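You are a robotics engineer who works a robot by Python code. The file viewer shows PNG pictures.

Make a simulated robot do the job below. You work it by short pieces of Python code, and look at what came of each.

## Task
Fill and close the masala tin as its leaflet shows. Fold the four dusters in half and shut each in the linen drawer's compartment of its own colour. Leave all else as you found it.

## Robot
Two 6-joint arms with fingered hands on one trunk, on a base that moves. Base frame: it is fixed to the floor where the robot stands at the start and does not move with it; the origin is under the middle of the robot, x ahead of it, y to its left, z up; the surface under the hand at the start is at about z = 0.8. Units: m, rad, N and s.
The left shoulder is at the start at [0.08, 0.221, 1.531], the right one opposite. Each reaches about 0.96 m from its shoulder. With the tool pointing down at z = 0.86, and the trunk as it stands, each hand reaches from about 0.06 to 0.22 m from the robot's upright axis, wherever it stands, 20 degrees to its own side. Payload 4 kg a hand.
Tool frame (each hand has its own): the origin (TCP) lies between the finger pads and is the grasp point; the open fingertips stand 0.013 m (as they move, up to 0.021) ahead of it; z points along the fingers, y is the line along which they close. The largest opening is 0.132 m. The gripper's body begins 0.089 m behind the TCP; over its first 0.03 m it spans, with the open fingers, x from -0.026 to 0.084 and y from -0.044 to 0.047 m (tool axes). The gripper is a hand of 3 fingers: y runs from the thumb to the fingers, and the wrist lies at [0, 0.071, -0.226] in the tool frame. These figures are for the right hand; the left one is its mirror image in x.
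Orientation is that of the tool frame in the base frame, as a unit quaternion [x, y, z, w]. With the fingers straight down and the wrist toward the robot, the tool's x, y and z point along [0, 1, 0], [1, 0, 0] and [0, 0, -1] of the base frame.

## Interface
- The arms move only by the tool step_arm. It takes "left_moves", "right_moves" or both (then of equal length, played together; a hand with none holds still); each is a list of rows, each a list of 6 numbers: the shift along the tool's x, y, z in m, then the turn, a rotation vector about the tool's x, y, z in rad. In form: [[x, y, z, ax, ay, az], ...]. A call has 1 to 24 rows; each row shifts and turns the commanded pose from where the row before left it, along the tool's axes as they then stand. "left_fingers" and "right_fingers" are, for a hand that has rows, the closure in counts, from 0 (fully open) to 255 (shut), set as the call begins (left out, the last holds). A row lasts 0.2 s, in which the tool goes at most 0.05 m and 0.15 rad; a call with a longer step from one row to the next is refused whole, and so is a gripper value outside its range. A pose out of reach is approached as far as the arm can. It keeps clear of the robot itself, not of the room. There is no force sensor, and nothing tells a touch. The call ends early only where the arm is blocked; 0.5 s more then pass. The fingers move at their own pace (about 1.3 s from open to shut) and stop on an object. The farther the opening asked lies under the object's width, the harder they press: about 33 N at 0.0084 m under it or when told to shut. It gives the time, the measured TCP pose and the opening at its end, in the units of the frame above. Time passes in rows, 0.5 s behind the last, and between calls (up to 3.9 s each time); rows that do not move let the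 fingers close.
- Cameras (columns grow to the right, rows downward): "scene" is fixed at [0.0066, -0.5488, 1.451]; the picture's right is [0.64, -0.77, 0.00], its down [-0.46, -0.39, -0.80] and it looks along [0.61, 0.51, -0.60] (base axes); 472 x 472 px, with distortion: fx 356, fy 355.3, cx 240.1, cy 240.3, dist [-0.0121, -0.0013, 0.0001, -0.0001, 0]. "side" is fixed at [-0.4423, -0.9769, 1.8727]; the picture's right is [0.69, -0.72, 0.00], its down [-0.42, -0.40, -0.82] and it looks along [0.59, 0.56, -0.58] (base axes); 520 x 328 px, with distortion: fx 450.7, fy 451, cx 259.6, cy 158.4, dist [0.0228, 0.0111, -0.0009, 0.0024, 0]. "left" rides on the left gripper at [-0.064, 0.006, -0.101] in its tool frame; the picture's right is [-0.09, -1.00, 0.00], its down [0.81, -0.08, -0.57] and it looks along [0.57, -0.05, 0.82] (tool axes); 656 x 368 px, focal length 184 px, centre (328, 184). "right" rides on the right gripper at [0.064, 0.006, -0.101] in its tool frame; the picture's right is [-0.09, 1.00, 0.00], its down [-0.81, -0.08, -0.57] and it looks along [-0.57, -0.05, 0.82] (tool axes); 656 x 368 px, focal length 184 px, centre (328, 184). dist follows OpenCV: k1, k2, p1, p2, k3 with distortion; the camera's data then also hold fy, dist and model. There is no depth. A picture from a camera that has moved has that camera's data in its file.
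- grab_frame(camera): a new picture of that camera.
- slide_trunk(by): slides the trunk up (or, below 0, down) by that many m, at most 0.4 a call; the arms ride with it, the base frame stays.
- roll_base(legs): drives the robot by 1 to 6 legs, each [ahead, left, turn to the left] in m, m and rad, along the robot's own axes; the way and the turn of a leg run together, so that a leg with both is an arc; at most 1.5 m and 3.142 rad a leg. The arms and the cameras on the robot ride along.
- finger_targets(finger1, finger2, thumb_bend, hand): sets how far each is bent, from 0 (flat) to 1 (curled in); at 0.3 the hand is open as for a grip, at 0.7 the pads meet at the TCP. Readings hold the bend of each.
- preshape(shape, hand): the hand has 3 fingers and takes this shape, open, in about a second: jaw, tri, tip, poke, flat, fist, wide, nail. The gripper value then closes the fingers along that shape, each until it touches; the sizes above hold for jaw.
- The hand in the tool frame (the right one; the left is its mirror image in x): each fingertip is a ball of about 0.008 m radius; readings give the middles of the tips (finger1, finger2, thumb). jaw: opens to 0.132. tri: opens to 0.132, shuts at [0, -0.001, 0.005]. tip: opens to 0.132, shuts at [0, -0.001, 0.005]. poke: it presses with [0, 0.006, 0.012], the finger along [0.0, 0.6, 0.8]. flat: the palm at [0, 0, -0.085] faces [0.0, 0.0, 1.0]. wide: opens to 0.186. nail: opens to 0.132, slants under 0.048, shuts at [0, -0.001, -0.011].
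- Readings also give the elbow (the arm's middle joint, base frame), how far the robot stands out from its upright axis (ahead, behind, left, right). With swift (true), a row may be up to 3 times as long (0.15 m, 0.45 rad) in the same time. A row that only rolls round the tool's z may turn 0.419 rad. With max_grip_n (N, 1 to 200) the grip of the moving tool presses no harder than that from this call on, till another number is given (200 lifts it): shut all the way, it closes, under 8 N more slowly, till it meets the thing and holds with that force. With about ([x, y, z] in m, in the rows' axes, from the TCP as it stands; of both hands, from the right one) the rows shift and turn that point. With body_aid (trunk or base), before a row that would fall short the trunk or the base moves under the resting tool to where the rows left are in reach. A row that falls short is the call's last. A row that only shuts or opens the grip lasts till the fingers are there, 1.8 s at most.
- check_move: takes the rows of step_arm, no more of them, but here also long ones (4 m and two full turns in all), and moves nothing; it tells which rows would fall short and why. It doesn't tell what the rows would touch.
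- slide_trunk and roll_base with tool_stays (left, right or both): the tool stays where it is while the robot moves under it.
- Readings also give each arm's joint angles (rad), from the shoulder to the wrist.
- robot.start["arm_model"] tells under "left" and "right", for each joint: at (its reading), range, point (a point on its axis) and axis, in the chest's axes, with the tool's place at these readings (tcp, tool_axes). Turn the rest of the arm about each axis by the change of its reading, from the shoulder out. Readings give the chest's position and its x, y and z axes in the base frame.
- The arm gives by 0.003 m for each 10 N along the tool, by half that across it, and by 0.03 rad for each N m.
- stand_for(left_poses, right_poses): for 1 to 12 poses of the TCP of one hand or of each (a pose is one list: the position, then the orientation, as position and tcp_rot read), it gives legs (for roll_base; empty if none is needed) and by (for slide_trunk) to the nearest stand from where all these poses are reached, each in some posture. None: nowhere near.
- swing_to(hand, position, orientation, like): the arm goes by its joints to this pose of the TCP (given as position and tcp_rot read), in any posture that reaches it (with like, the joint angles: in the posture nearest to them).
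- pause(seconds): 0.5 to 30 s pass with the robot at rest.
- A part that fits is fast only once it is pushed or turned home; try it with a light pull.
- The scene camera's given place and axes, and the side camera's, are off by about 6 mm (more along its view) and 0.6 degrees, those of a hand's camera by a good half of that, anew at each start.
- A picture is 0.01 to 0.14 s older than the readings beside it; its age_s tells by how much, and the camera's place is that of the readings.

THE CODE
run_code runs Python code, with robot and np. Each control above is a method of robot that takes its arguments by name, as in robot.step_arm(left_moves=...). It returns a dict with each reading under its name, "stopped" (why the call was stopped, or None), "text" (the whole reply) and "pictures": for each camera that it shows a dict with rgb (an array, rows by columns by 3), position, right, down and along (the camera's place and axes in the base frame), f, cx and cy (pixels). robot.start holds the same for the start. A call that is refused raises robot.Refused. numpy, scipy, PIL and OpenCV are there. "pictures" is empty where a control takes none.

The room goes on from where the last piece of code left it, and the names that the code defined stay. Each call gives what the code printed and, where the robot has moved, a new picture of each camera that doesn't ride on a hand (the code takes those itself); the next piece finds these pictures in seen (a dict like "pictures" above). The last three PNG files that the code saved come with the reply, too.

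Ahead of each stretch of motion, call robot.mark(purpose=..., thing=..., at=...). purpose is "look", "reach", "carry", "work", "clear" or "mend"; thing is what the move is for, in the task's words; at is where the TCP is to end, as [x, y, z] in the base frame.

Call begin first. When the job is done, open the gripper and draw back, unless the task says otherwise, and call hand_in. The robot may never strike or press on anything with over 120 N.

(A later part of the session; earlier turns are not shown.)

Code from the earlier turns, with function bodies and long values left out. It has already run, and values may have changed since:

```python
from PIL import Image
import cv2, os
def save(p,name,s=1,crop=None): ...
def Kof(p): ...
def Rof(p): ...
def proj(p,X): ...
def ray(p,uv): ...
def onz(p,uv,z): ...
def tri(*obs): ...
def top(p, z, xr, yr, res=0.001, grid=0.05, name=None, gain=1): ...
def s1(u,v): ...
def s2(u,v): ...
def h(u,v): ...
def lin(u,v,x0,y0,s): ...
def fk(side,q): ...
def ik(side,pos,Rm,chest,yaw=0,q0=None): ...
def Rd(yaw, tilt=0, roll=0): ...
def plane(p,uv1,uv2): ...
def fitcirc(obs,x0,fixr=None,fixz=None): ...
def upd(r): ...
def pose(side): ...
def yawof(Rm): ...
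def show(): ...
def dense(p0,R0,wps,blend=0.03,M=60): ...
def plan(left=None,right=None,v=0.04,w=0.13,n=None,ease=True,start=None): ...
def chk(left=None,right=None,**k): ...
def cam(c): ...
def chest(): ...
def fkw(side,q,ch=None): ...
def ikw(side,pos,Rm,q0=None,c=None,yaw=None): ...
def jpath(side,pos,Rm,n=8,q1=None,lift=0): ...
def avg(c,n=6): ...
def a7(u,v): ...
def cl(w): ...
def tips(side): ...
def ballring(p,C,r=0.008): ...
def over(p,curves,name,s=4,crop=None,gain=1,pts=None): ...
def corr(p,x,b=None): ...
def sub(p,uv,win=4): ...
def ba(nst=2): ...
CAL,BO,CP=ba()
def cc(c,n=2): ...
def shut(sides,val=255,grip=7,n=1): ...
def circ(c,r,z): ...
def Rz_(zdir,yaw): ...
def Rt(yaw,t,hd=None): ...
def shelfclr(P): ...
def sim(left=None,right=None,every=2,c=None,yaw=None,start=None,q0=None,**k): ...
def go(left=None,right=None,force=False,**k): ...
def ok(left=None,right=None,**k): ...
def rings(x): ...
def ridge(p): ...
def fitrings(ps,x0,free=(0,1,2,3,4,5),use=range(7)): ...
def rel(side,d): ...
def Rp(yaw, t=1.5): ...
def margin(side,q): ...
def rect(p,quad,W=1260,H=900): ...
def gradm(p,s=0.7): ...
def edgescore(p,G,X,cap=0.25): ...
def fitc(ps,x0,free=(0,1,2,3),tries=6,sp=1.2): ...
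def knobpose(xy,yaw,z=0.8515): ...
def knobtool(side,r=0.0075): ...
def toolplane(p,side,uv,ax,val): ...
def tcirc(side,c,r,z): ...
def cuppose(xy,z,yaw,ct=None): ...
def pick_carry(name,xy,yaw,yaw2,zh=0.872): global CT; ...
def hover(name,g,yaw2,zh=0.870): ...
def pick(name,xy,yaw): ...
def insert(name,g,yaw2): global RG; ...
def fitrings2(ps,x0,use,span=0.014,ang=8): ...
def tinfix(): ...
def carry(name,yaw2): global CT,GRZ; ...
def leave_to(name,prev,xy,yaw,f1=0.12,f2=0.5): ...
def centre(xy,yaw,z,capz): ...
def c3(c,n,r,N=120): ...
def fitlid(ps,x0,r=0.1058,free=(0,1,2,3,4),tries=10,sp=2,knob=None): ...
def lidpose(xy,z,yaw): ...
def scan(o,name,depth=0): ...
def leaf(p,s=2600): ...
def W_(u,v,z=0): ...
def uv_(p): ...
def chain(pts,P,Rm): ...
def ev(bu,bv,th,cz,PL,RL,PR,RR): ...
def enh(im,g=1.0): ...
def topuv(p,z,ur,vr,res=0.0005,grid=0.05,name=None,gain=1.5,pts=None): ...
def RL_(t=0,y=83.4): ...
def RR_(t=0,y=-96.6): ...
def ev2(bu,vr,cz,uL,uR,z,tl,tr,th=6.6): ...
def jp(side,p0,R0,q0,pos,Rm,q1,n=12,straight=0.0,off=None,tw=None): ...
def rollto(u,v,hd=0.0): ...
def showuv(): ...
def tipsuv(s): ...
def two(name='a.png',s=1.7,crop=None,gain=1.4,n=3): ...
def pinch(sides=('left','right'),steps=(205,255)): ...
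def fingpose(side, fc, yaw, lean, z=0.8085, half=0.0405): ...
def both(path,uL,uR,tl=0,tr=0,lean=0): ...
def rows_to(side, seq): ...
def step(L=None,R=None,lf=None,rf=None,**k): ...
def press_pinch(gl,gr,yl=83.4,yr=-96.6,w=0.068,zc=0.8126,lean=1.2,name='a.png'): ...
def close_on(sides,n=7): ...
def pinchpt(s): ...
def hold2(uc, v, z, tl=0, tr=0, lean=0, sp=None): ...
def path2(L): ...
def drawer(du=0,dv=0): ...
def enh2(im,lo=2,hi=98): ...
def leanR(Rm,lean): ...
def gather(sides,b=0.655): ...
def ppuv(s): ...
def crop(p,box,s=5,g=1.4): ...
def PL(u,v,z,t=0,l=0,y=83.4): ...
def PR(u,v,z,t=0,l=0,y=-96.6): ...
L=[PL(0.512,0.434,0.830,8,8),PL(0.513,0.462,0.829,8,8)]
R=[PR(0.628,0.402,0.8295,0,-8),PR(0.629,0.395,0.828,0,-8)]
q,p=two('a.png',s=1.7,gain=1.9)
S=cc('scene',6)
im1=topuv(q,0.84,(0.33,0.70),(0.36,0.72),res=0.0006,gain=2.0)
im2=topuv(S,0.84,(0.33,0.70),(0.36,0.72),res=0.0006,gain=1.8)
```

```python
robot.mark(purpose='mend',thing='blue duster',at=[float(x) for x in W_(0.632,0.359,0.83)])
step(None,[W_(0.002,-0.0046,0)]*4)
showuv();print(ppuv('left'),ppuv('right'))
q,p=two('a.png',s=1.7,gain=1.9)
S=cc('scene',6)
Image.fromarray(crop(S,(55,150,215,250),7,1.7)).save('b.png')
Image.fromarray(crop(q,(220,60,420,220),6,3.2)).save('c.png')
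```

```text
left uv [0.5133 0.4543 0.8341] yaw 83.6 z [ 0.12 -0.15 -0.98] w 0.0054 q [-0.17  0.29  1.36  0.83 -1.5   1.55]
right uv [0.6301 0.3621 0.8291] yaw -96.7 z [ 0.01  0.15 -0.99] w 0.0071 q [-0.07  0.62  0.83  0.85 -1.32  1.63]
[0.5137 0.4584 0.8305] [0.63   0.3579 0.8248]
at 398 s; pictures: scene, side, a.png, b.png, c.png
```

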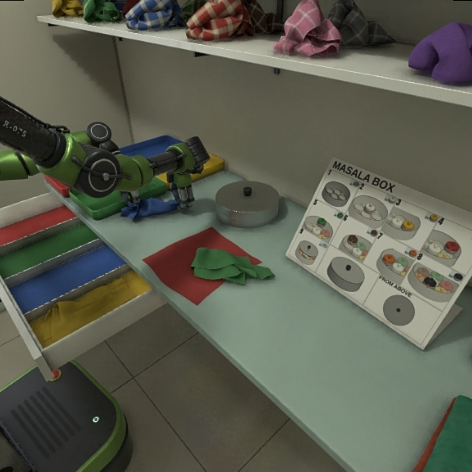

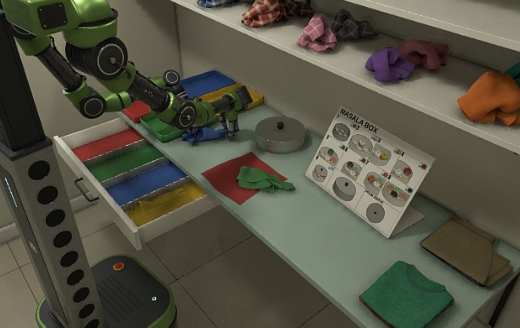

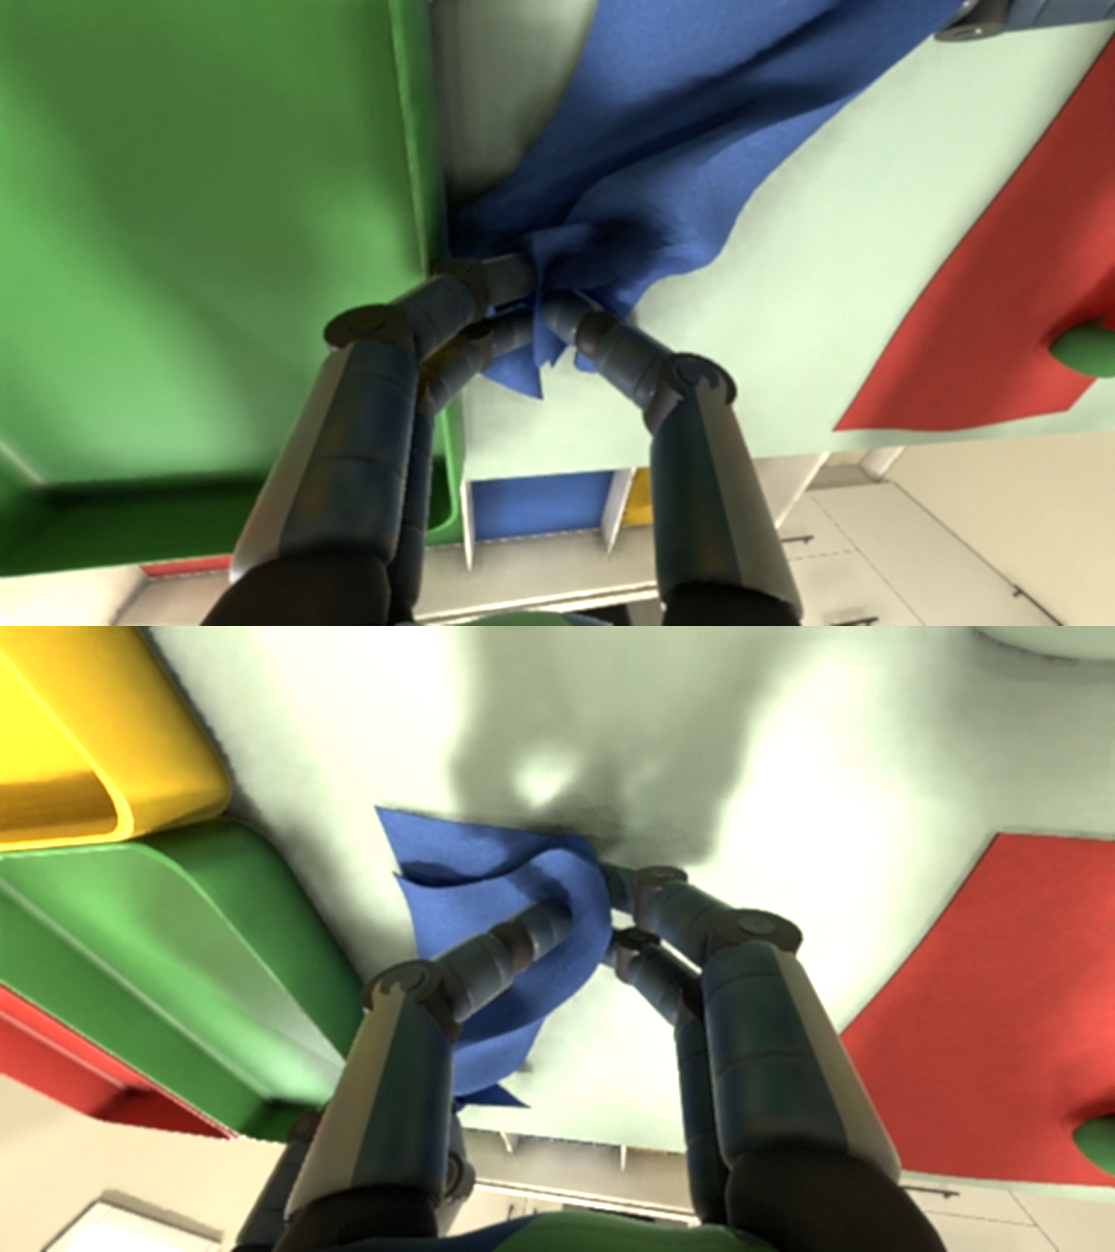

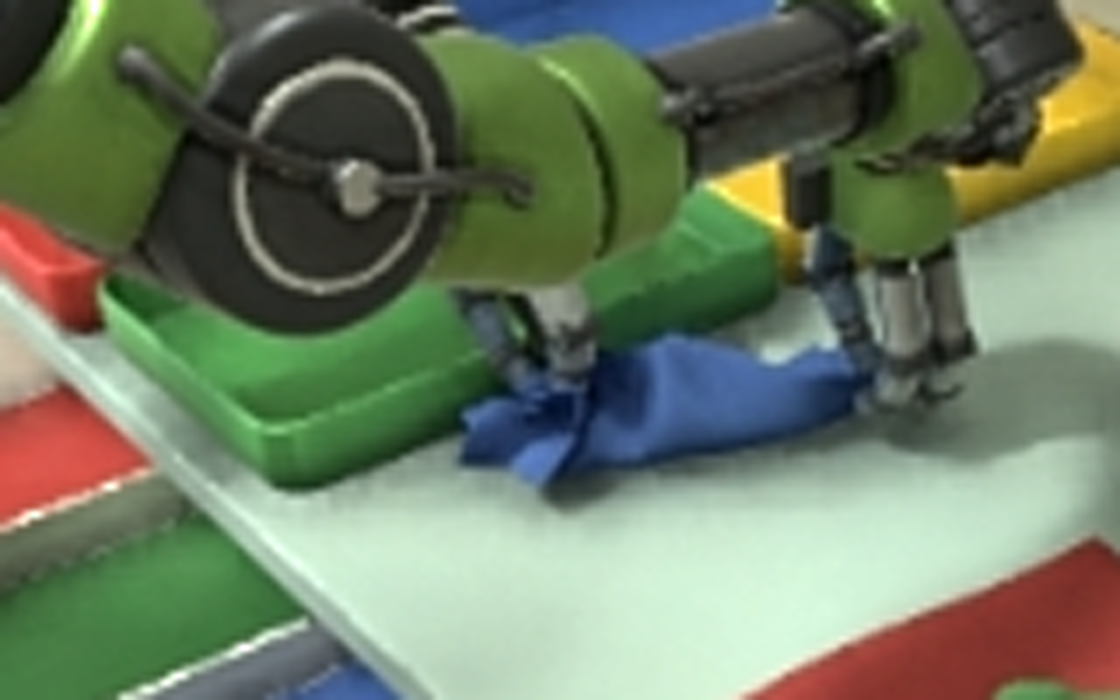

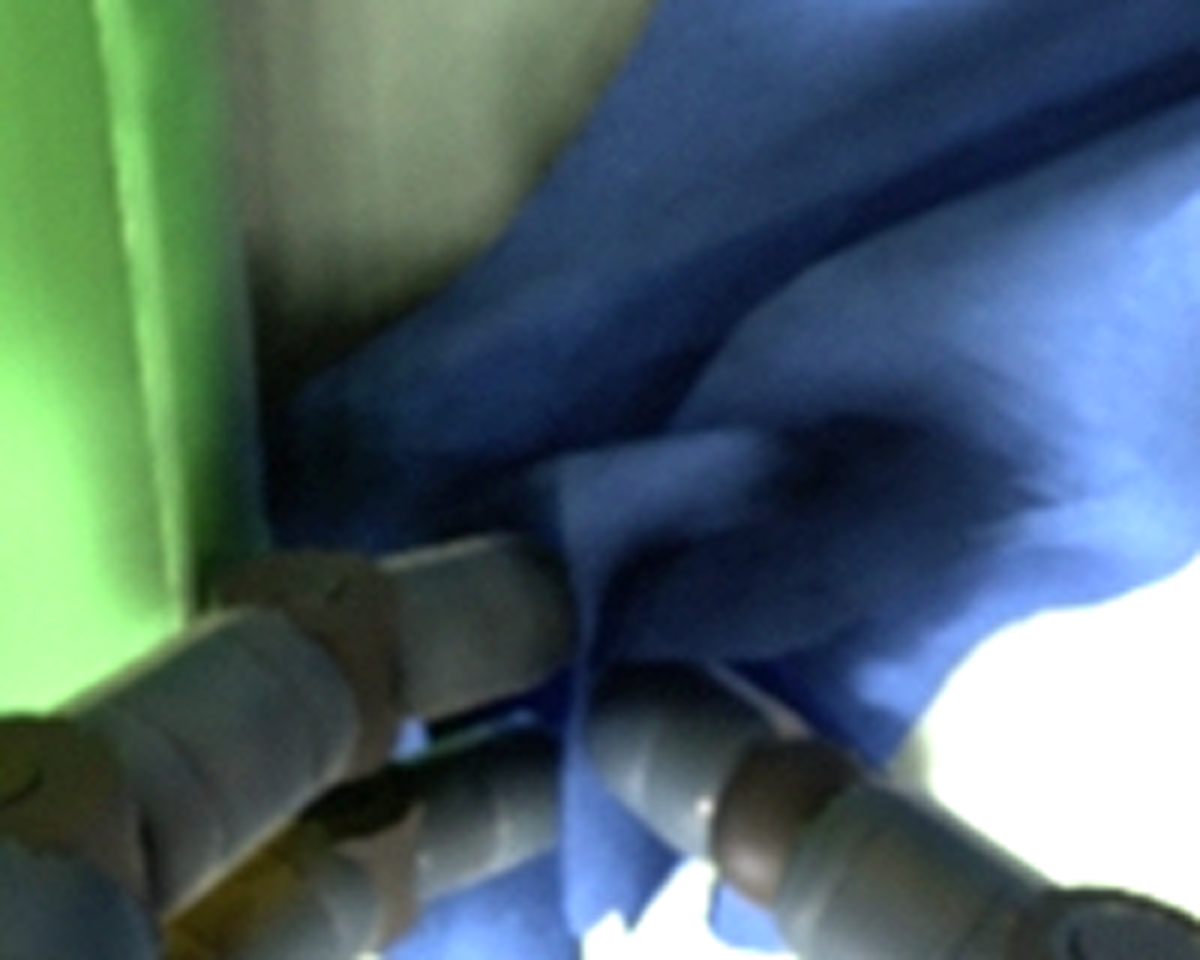

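```python
robot.mark(purpose='mend',thing='blue duster',at=[float(x) for x in W_(0.59,0.326,0.83)])
step(None,[W_(-0.009,-0.0055,0)]*3+[W_(-0.005,-0.005,0)]*3)
showuv();print(ppuv('left'),ppuv('right'))
q,p=two('a.png',s=1.7,gain=1.9)
S=cc('scene',6)
Image.fromarray(crop(S,(55,150,215,250),7,1.7)).save('b.png')
Image.fromarray(crop(q,(220,60,420,220),6,3.2)).save('c.png')
```

```text
left uv [0.5128 0.4514 0.8367] yaw 83.6 z [ 0.12 -0.15 -0.98] w 0.0051 q [-0.18  0.29  1.36  0.83 -1.5   1.55]
right uv [0.5882 0.3305 0.8313] yaw -96.8 z [ 0.02  0.15 -0.99] w 0.007 q [-0.04  0.44  1.13  0.84 -1.42  1.7 ]
[0.5133 0.4539 0.8332] [0.5882 0.3279 0.8271]
at 401 s; pictures: scene, side, a.png, b.png, c.png
```

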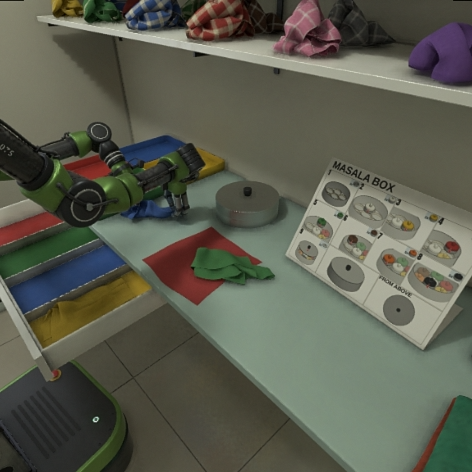

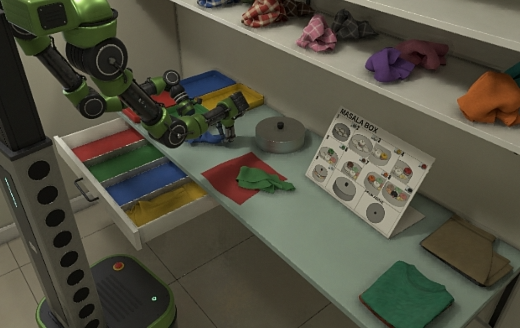

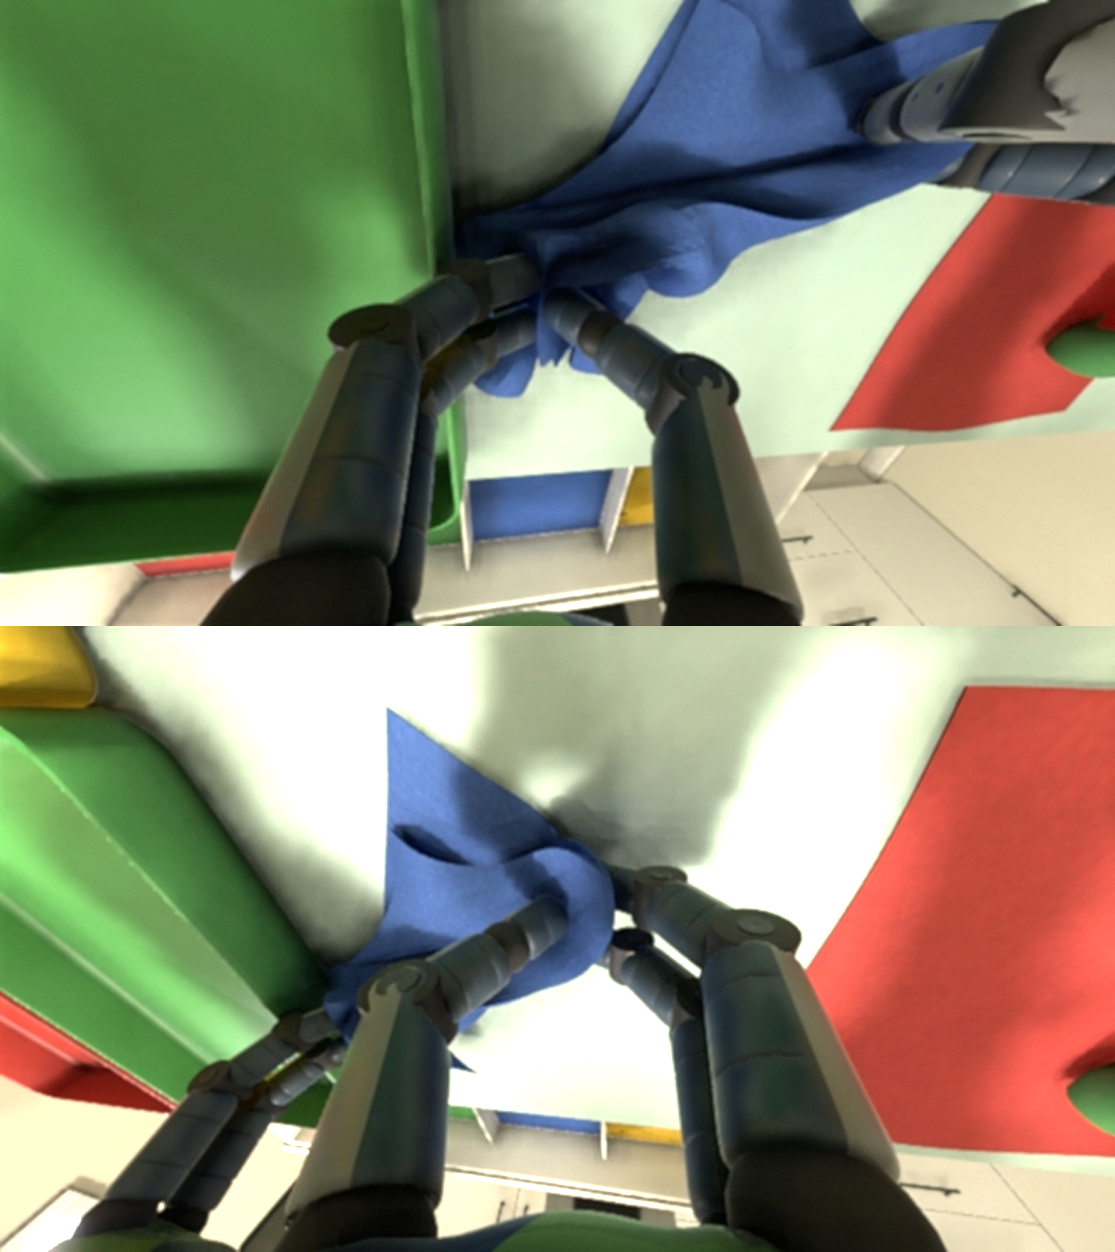

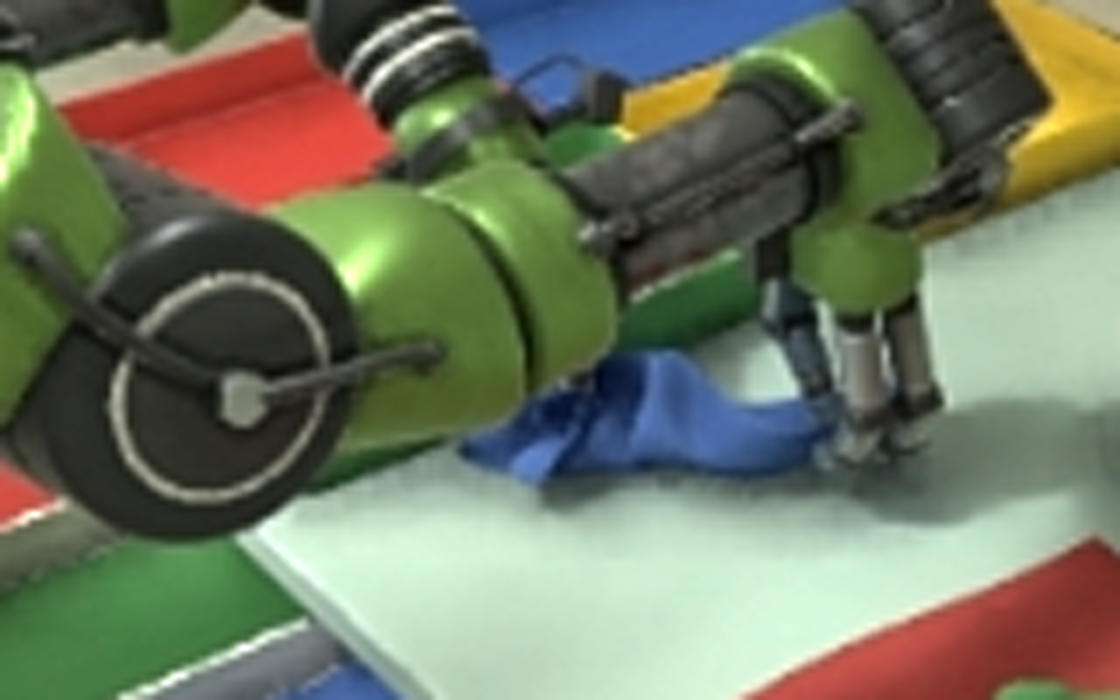

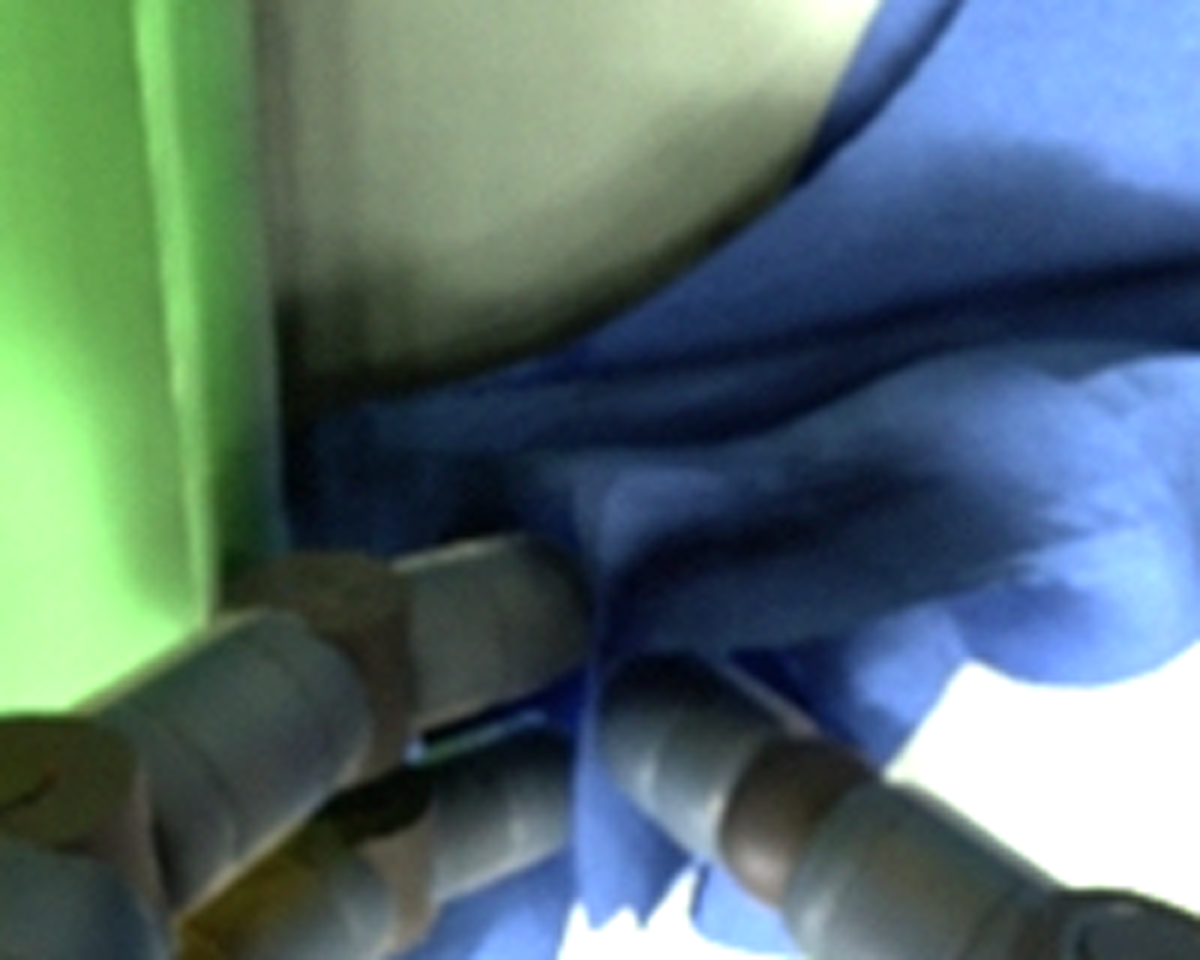

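```python
found=[]
def scan(name,o,d=0):
    if isinstance(o,dict):
        if 'rgb' in o and 'position' in o:
            found.append((name,o));return
        if d<2:
            for k,v in list(o.items()): scan(name+'.'+str(k),v,d+1)
    elif isinstance(o,(list,tuple)) and d<2 and len(o)<50:
        for i,v in enumerate(o): scan(name+'[%d]'%i,v,d+1)
for k,v in list(globals().items()):
    if k not in('found','__builtins__'): scan(k,v)
scan('start',robot.start)
for n,o in found:
    print(n,o['rgb'].shape,uv_(np.array(o['position'])).round(3))
```

```text
seen.scene (472, 472, 3) [ 0.07  -0.545  1.451]
seen.side (328, 520, 3) [-0.327 -1.021  1.873]
P0.scene (472, 472, 3) [ 0.07  -0.544  1.451]
P0.right (368, 656, 3) [0.571 0.119 1.038]
P0.left (368, 656, 3) [0.385 0.577 1.038]
P0.side (328, 520, 3) [-0.327 -1.021  1.873]
L0 (368, 656, 3) [0.385 0.577 1.038]
R0 (368, 656, 3) [0.571 0.119 1.038]
S0 (472, 472, 3) [ 0.064 -0.544  1.454]
D0 (328, 520, 3) [-0.327 -1.021  1.873]
p (368, 656, 3) [0.648 0.312 0.927]
q (368, 656, 3) [0.565 0.47  0.939]
ST.pictures.scene (472, 472, 3) [ 0.07  -0.544  1.451]
ST.pictures.right (368, 656, 3) [0.571 0.119 1.038]
ST.pictures.left (368, 656, 3) [0.385 0.577 1.038]
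ST.pictures.side (328, 520, 3) [-0.327 -1.021  1.873]
L1 (368, 656, 3) [0.43  0.578 1.068]
R1 (368, 656, 3) [0.698 0.069 1.069]
S1 (472, 472, 3) [ 0.064 -0.544  1.454]
D1 (328, 520, 3) [-0.327 -1.021  1.873]
a (472, 472, 3) [ 0.064 -0.544  1.454]
b (328, 520, 3) [-0.328 -1.019  1.873]
PIC.R0[0] (368, 656, 3) [0.571 0.119 1.038]
PIC.L0[0] (368, 656, 3) [0.385 0.577 1.038]
PIC.R1[0] (368, 656, 3) [0.698 0.069 1.069]
PIC.L1[0] (368, 656, 3) [0.43  0.578 1.068]
PIC.R2[0] (368, 656, 3) [0.698 0.021 0.938]
PIC.L2[0] (368, 656, 3) [0.619 0.421 1.032]
PIC.S[0] (472, 472, 3) [ 0.07  -0.544  1.451]
PIC.D[0] (328, 520, 3) [-0.327 -1.021  1.873]
TIP[0][1] (368, 656, 3) [0.698 0.021 0.938]
TIP[1][1] (368, 656, 3) [0.619 0.421 1.032]
CP.R0 (368, 656, 3) [0.569 0.116 1.035]
CP.L0 (368, 656, 3) [0.382 0.574 1.035]
CP.R1 (368, 656, 3) [0.702 0.07  1.066]
CP.L1 (368, 656, 3) [0.428 0.581 1.065]
CP.R2 (368, 656, 3) [0.701 0.024 0.935]
CP.L2 (368, 656, 3) [0.62  0.425 1.029]
CP.S (472, 472, 3) [ 0.064 -0.544  1.454]
CP.D (328, 520, 3) [-0.328 -1.019  1.873]
R3 (368, 656, 3) [0.746 0.099 0.881]
La (368, 656, 3) [0.732 0.324 0.88 ]
p_ (472, 472, 3) [ 0.064 -0.544  1.454]
RLEAF (368, 656, 3) [0.535 0.007 1.184]
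L3 (368, 656, 3) [0.42  0.085 0.904]
S3 (472, 472, 3) [ 0.064 -0.544  1.454]
D3 (328, 520, 3) [-0.328 -1.019  1.873]
L4 (368, 656, 3) [0.703 0.435 0.94 ]
LTIN (368, 656, 3) [0.685 0.35  1.141]
LLEAF (368, 656, 3) [0.42  0.085 0.904]
L5 (368, 656, 3) [0.445 0.603 1.004]
ps[0] (368, 656, 3) [0.382 0.574 1.035]
ps[1] (368, 656, 3) [0.428 0.581 1.065]
L6 (368, 656, 3) [0.443 0.607 0.949]
L7 (368, 656, 3) [0.443 0.607 0.949]
p0 (368, 656, 3) [0.663 0.467 0.989]
L8 (368, 656, 3) [0.735 0.227 0.988]
S8 (472, 472, 3) [ 0.064 -0.544  1.454]
D8 (328, 520, 3) [-0.328 -1.019  1.873]
a2 (472, 472, 3) [ 0.064 -0.544  1.454]
b2 (328, 520, 3) [-0.328 -1.019  1.873]
L9 (368, 656, 3) [0.735 0.224 0.966]
L10 (368, 656, 3) [0.734 0.224 0.948]
Ly (368, 656, 3) [0.453 0.552 0.977]
Lr (368, 656, 3) [0.515 0.611 0.977]
Lg (368, 656, 3) [0.548 0.67  0.98 ]
Lb (368, 656, 3) [0.373 0.596 0.976]
Lo (368, 656, 3) [0.529 0.551 0.974]
r.pictures.right (368, 656, 3) [ 0.665 -0.262  0.916]
Lk (368, 656, 3) [0.375 0.536 0.978]
PT (368, 656, 3) [0.666 0.215 1.008]
PL1 (368, 656, 3) [ 0.464 -0.191  0.961]
PL2 (368, 656, 3) [ 0.462 -0.191  0.926]
PL3 (368, 656, 3) [0.644 0.037 1.023]
PL4 (368, 656, 3) [0.769 0.142 0.996]
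a0 (472, 472, 3) [ 0.064 -0.544  1.454]
p0_ (368, 656, 3) [0.767 0.141 0.977]
a1 (472, 472, 3) [ 0.064 -0.544  1.454]
b1 (328, 520, 3) [-0.328 -1.019  1.873]
p1_ (368, 656, 3) [0.769 0.14  0.975]
a3 (472, 472, 3) [ 0.064 -0.544  1.454]
b3 (328, 520, 3) [-0.328 -1.019  1.873]
a4 (472, 472, 3) [ 0.064 -0.544  1.454]
b4 (328, 520, 3) [-0.328 -1.019  1.873]
QL1 (368, 656, 3) [0.137 0.362 1.07 ]
QR1 (368, 656, 3) [ 0.407 -0.01   1.056]
S_ (472, 472, 3) [ 0.064 -0.544  1.454]
D_ (328, 520, 3) [-0.328 -1.019  1.873]
QL2 (368, 656, 3) [0.217 0.428 0.739]
QR2 (368, 656, 3) [ 0.406 -0.01   1.056]
GL0 (368, 656, 3) [0.45  0.004 1.027]
GR0 (368, 656, 3) [0.609 0.008 1.029]
YL1 (368, 656, 3) [ 0.512 -0.37   1.026]
YR1 (368, 656, 3) [ 0.673 -0.363  1.028]
YL2 (368, 656, 3) [ 0.512 -0.377  0.91 ]
YR2 (368, 656, 3) [ 0.669 -0.37   0.909]
YQ (368, 656, 3) [0.23  0.248 0.929]
YP (368, 656, 3) [0.357 0.242 0.94 ]
q0 (368, 656, 3) [0.491 0.46  0.994]
BQ (368, 656, 3) [0.495 0.363 0.972]
BP (368, 656, 3) [0.664 0.353 0.976]
S (472, 472, 3) [ 0.064 -0.544  1.454]
D (328, 520, 3) [-0.328 -1.019  1.873]
S2 (472, 472, 3) [ 0.064 -0.544  1.454]
q3 (368, 656, 3) [0.493 0.465 1.029]
p3 (368, 656, 3) [0.666 0.47  1.024]
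S4 (472, 472, 3) [ 0.064 -0.544  1.454]
start.pictures.scene (472, 472, 3) [ 0.07  -0.544  1.451]
start.pictures.right (368, 656, 3) [0.571 0.119 1.038]
start.pictures.left (368, 656, 3) [0.385 0.577 1.038]
start.pictures.side (328, 520, 3) [-0.327 -1.021  1.873]
at 401 s; pictures: none, as the robot has not moved
```

```python
ims=[]
for n in ['L0','Lr','Lg','Lo','Lk','BQ','BP','Lb']:
    o=CP['L0'] if n=='L0' else globals()[n]
    im=topuv(o,0.803,(0.44,0.62),(0.45,0.56),res=0.0003,grid=0.02,gain=2.4)
    cv2.putText(im,n,(100,580),0,1,(255,255,255),2);ims.append(im)
Image.fromarray(np.vstack([np.hstack(ims[:4]),np.hstack(ims[4:])])).save('a.png')
```

```text
at 401 s; pictures: a.png
```

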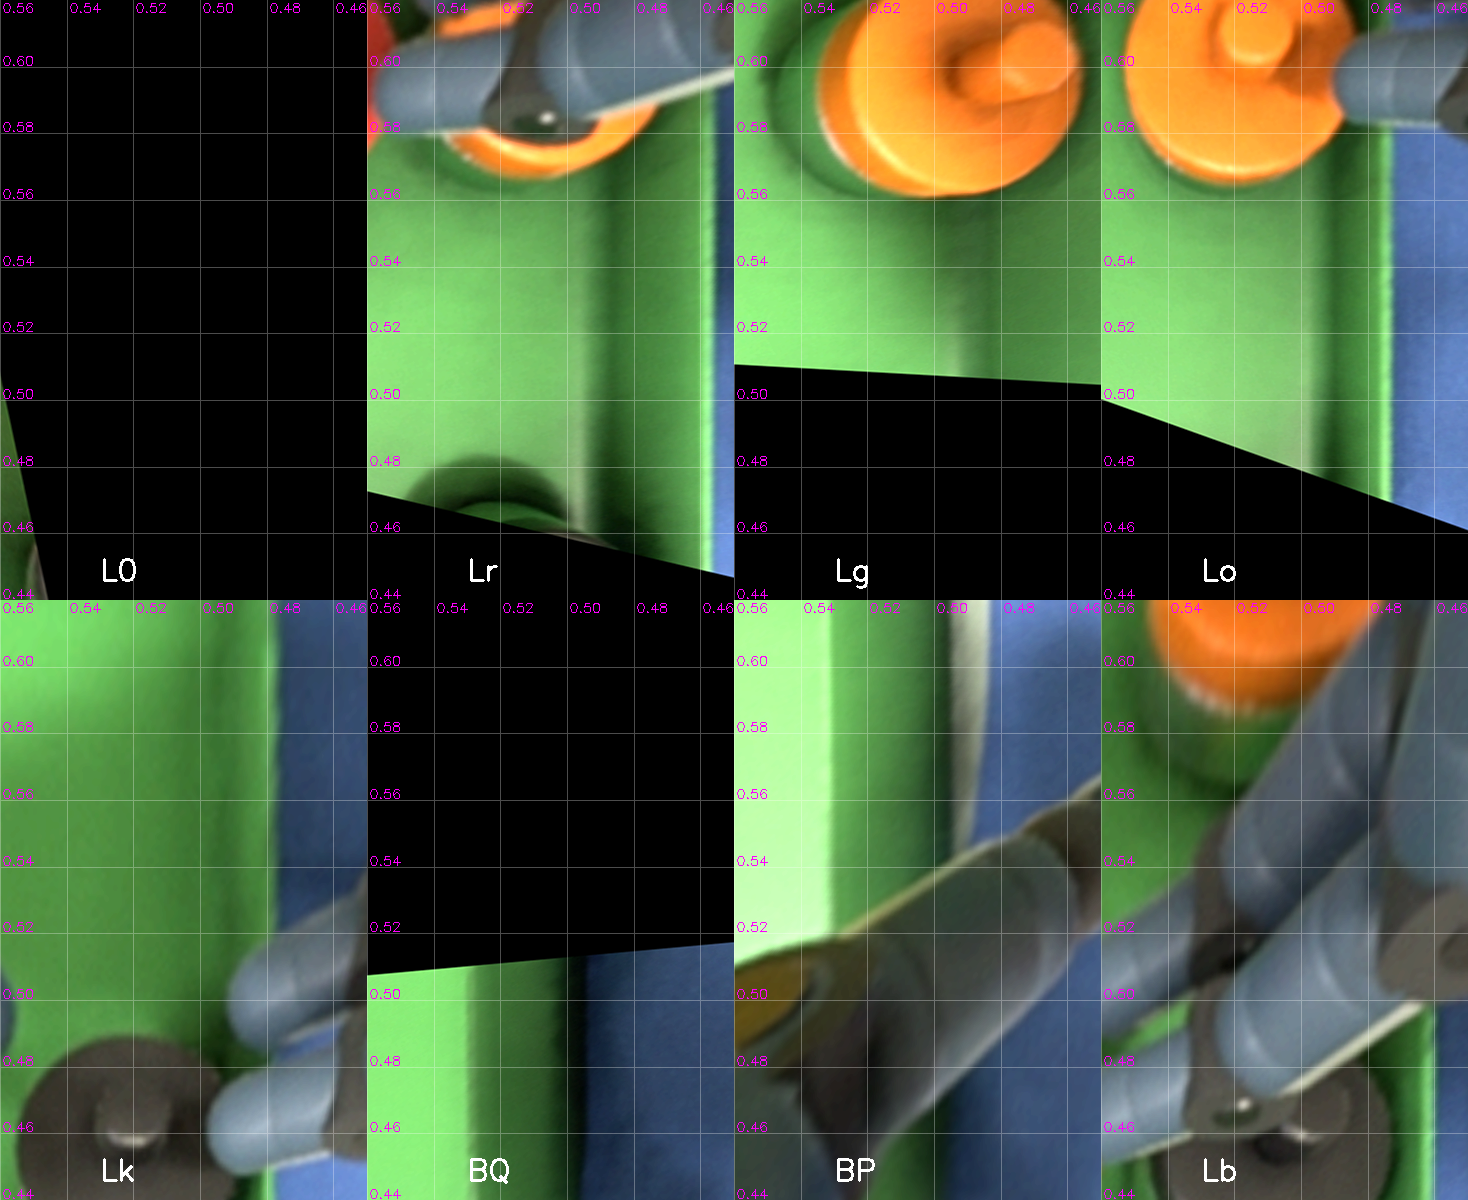

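```python
robot.mark(purpose='mend',thing='blue duster',at=[float(x) for x in W_(0.589,0.316,0.832)])
step(None,[W_(0.0003,-0.004,0.0003)]*3+[W_(0,0,0)]*2)
showuv();print(ppuv('left'),ppuv('right'))
q,p=two('a.png',s=1.7,gain=1.9)
Image.fromarray(crop(q,(220,60,420,220),6,3.2)).save('c.png')
```

```text
left uv [0.5128 0.4519 0.8368] yaw 83.6 z [ 0.12 -0.15 -0.98] w 0.0043 q [-0.17  0.29  1.36  0.83 -1.5   1.55]
right uv [0.5918 0.3169 0.8324] yaw -96.8 z [ 0.02  0.15 -0.99] w 0.0054 q [-0.01  0.44  1.14  0.84 -1.44  1.69]
[0.5132 0.4543 0.833 ] [0.5918 0.3168 0.8294]
at 402 s; pictures: scene, side, a.png, c.png
```

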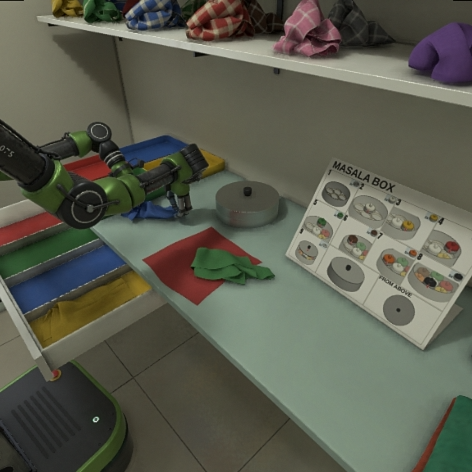

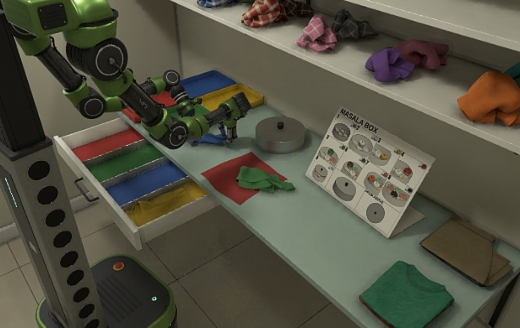

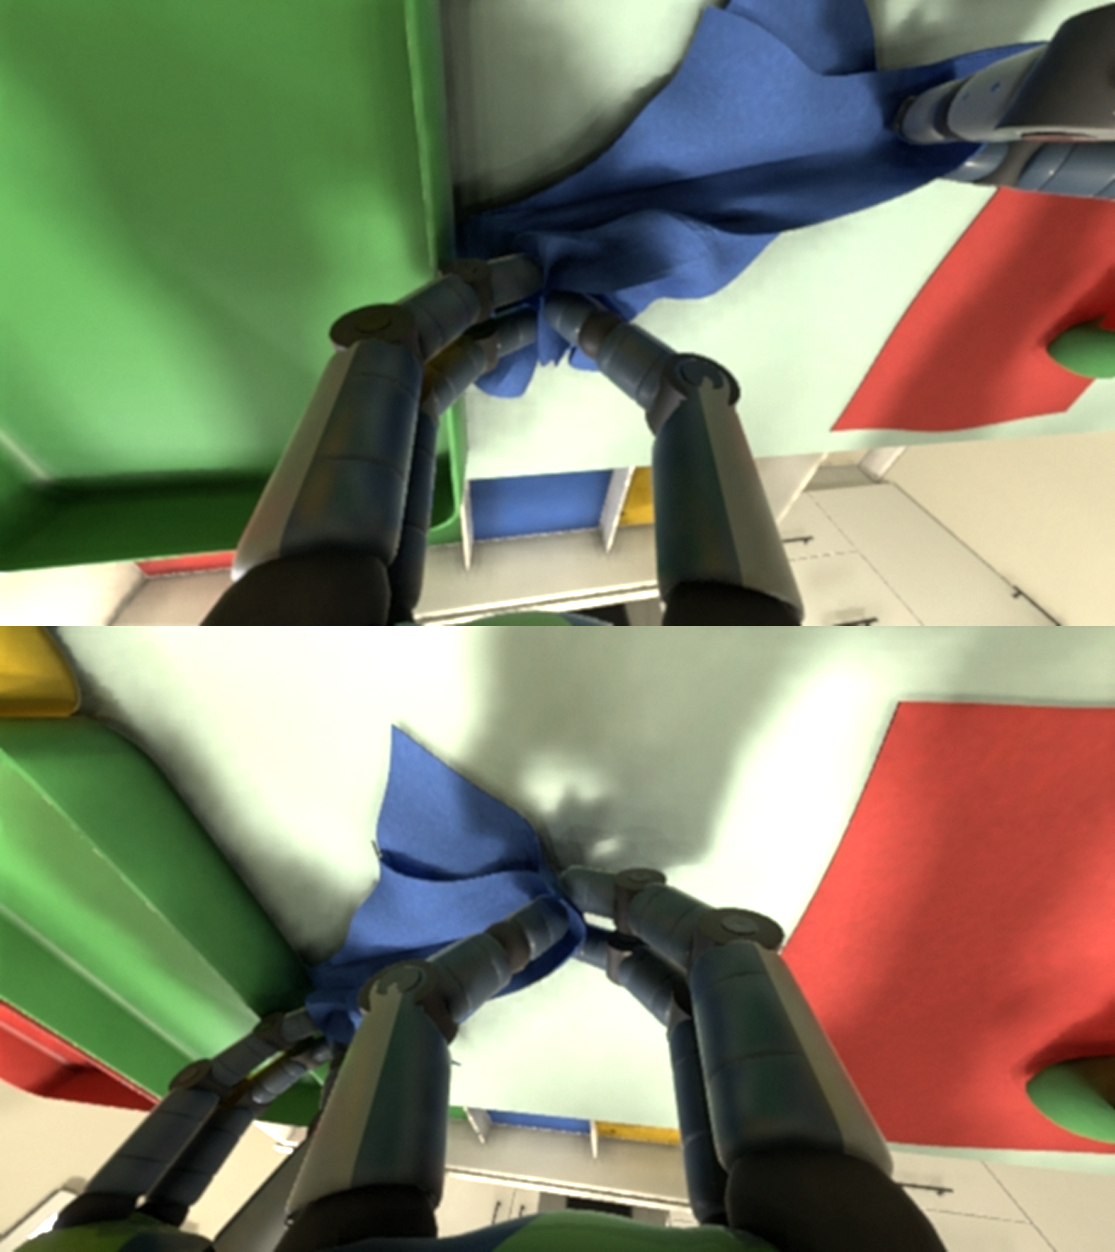

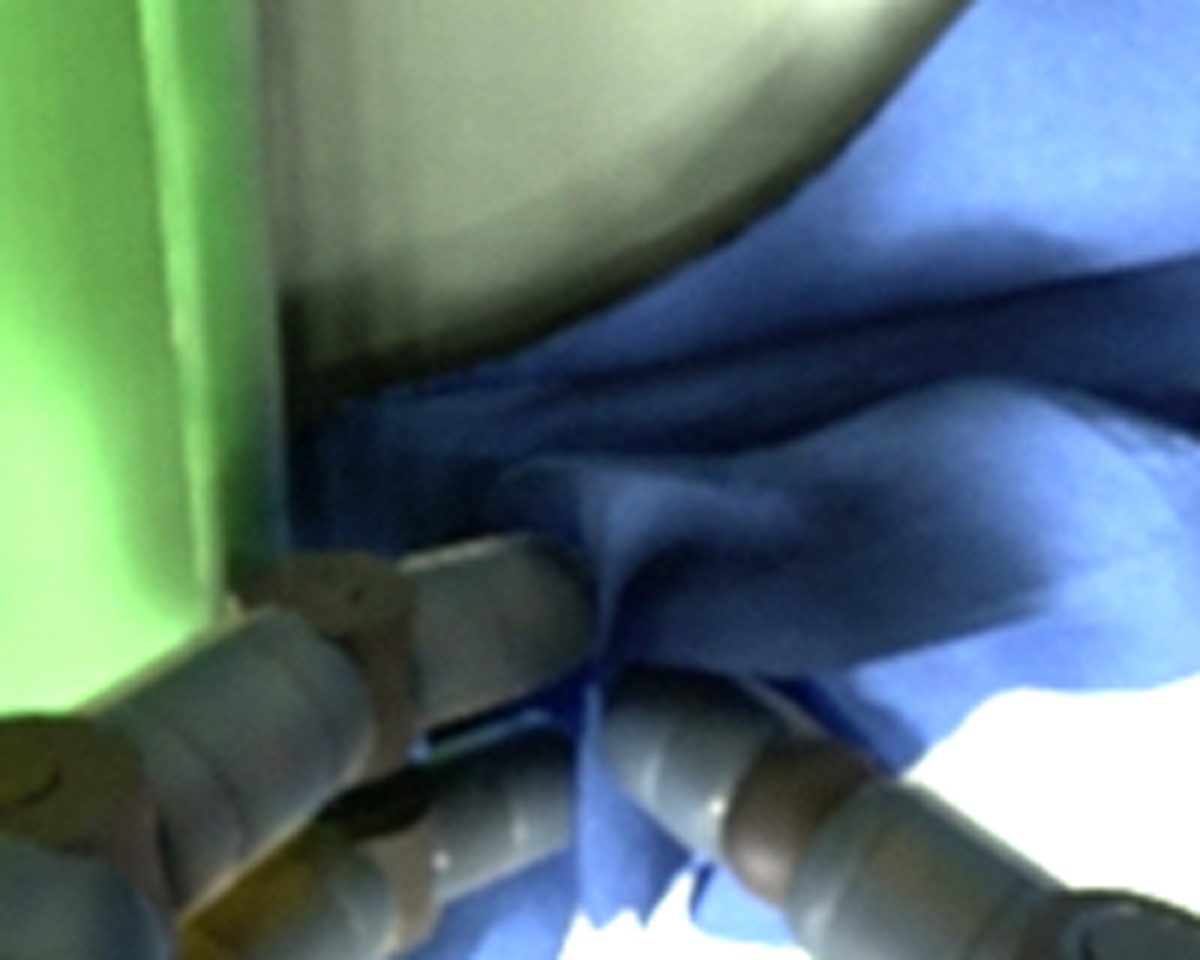

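```python
Hk=np.array([0.533,0.493,0.803])
def Rphi(ph,rad,l,a=0.42):
    b=np.sqrt(1-a*a);x=Hk+rad*np.array([a,-b*np.cos(np.radians(ph)),b*np.sin(np.radians(ph))]);return PR(*x,0,l)
R=[Rphi(14,0.170,-10),Rphi(35,0.168,-18),Rphi(58,0.168,-26)]
print(ok(None,R,v=0.025))
print(ok(None,R+[Rphi(60,0.186,-26)],v=0.025))
print([uv_(x[0]) for x in R])
```

```text
every row is in reach
every row is in reach
[array([0.6044, 0.3486, 0.8445]), array([0.6036, 0.3728, 0.8953]), array([0.6036, 0.4162, 0.9378])]
at 402 s; pictures: scene, side
```

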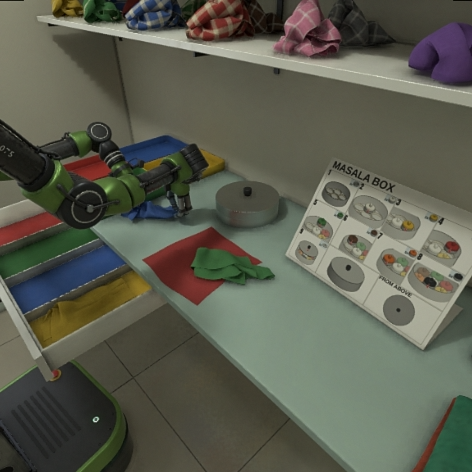

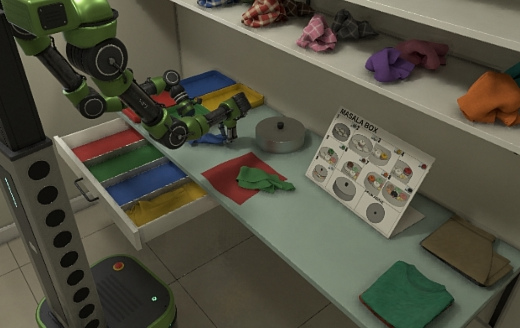

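```python
R=[Rphi(12,0.168,-10),Rphi(35,0.165,-18),Rphi(58,0.165,-26)]
robot.mark(purpose='mend',thing='blue duster',at=[float(x) for x in R[-1][0]])
go(None,R,v=0.02)
showuv();print(ppuv('left'),ppuv('right'))
q,p=two('a.png',s=1.7,gain=1.9)
S=cc('scene',6)
Image.fromarray(crop(S,(55,130,215,240),7,1.7)).save('b.png')
```

```text
right 10 rows; at [0.646  0.3448 0.9334] err mm [-0.3 -0.8 -2.1] deg 0.9 w 0.0053
left uv [0.5147 0.4557 0.835 ] yaw 83.6 z [ 0.12 -0.15 -0.98] w 0.0048 q [-0.17  0.29  1.36  0.83 -1.51  1.55]
right uv [0.6021 0.4168 0.9334] yaw -96.3 z [ 0.05  0.42 -0.91] w 0.0053 q [-0.08  0.5   1.23  1.1  -1.42  1.81]
[0.5152 0.4579 0.8312] [0.6021 0.4157 0.9303]
at 405 s; pictures: scene, side, a.png, b.png
```

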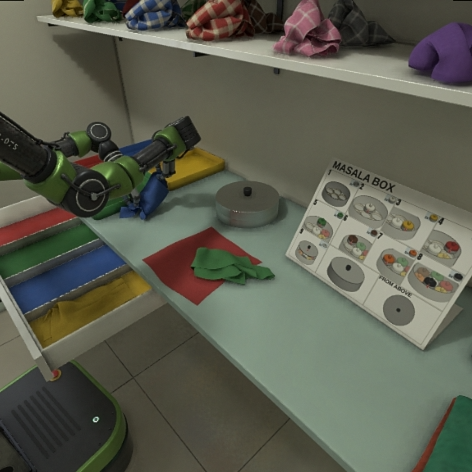

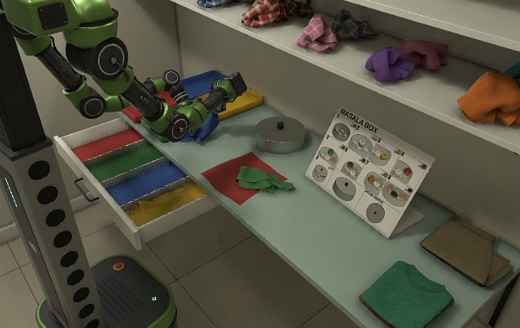

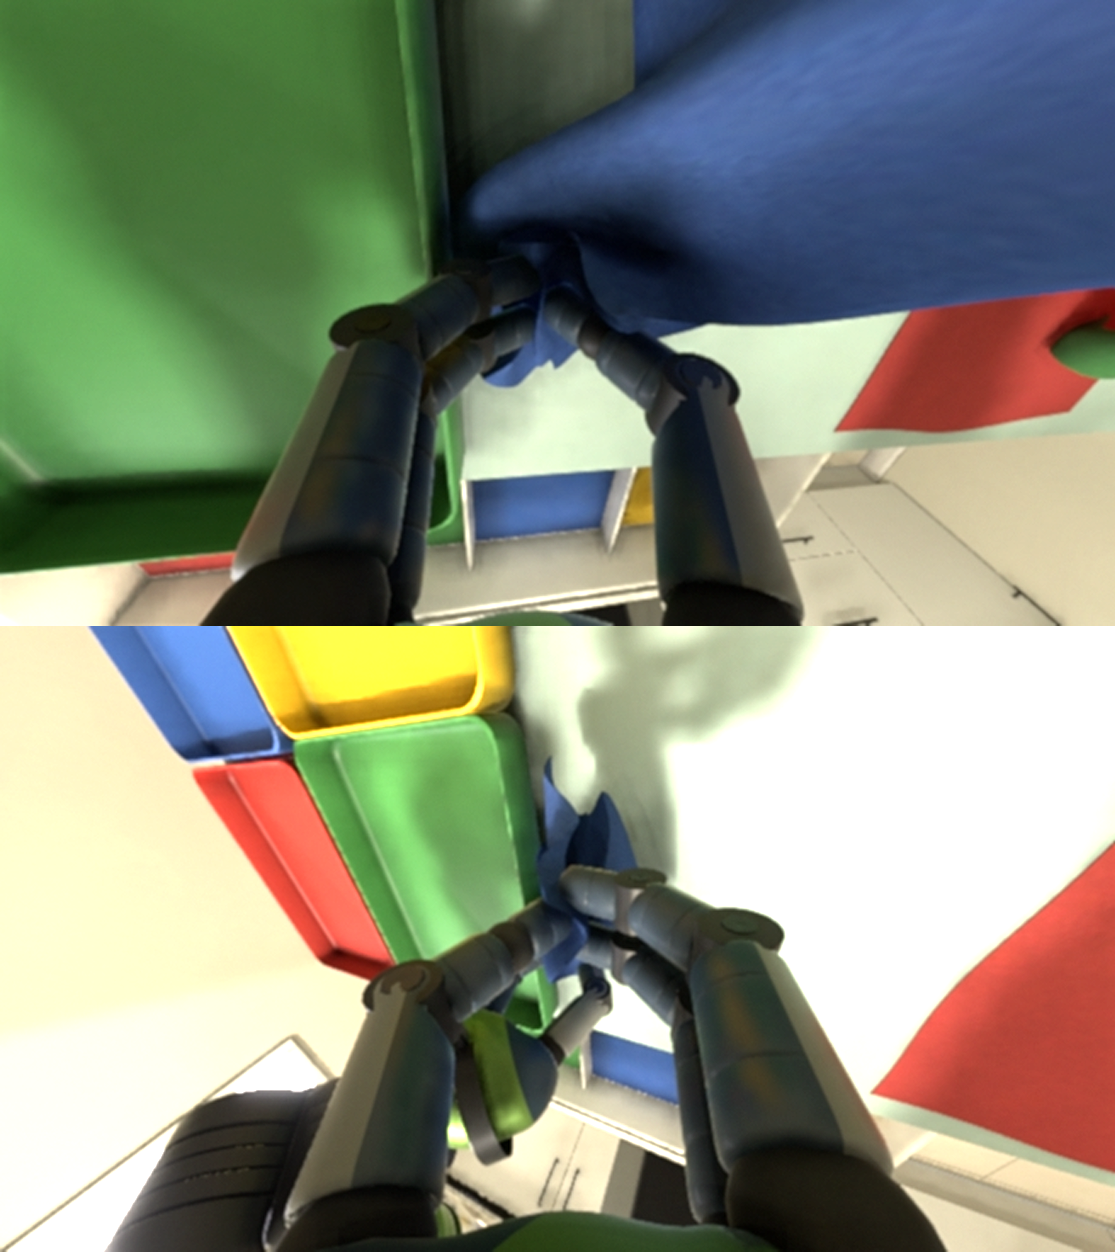

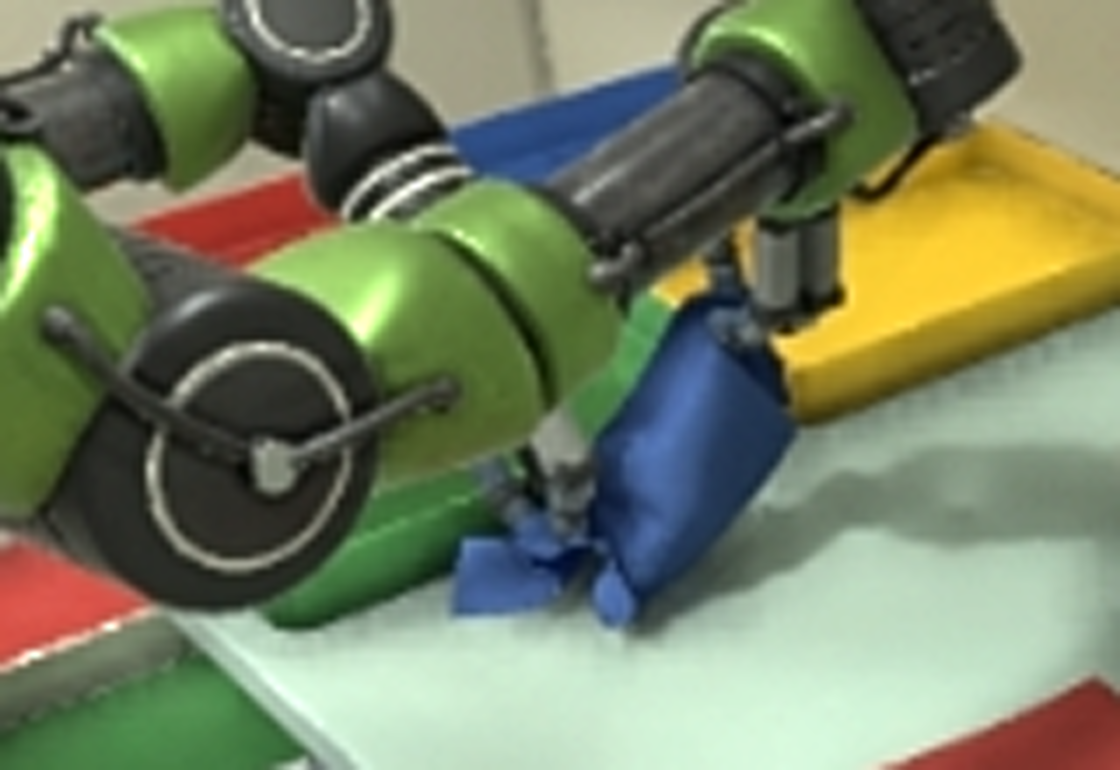

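```python
robot.mark(purpose='mend',thing='blue duster',at=[float(x) for x in W_(0.606,0.412,0.944)])
d=W_(0.35,-0.4,0.85)*0.004
step(None,[d]*3+[d*0]*2)
showuv();print(ppuv('left'),ppuv('right'))
q,p=two('a.png',s=1.7,gain=1.6)
Image.fromarray(crop(q,(220,60,420,220),6,3.2)).save('c.png')
```

```text
left uv [0.5148 0.4557 0.8351] yaw 83.7 z [ 0.13 -0.15 -0.98] w 0.0048 q [-0.17  0.29  1.36  0.83 -1.51  1.55]
right uv [0.6061 0.412  0.9411] yaw -96.3 z [ 0.05  0.42 -0.91] w 0.0051 q [-0.07  0.5   1.24  1.1  -1.44  1.82]
[0.5153 0.4579 0.8313] [0.6061 0.411  0.938 ]
at 406 s; pictures: scene, side, a.png, c.png
```

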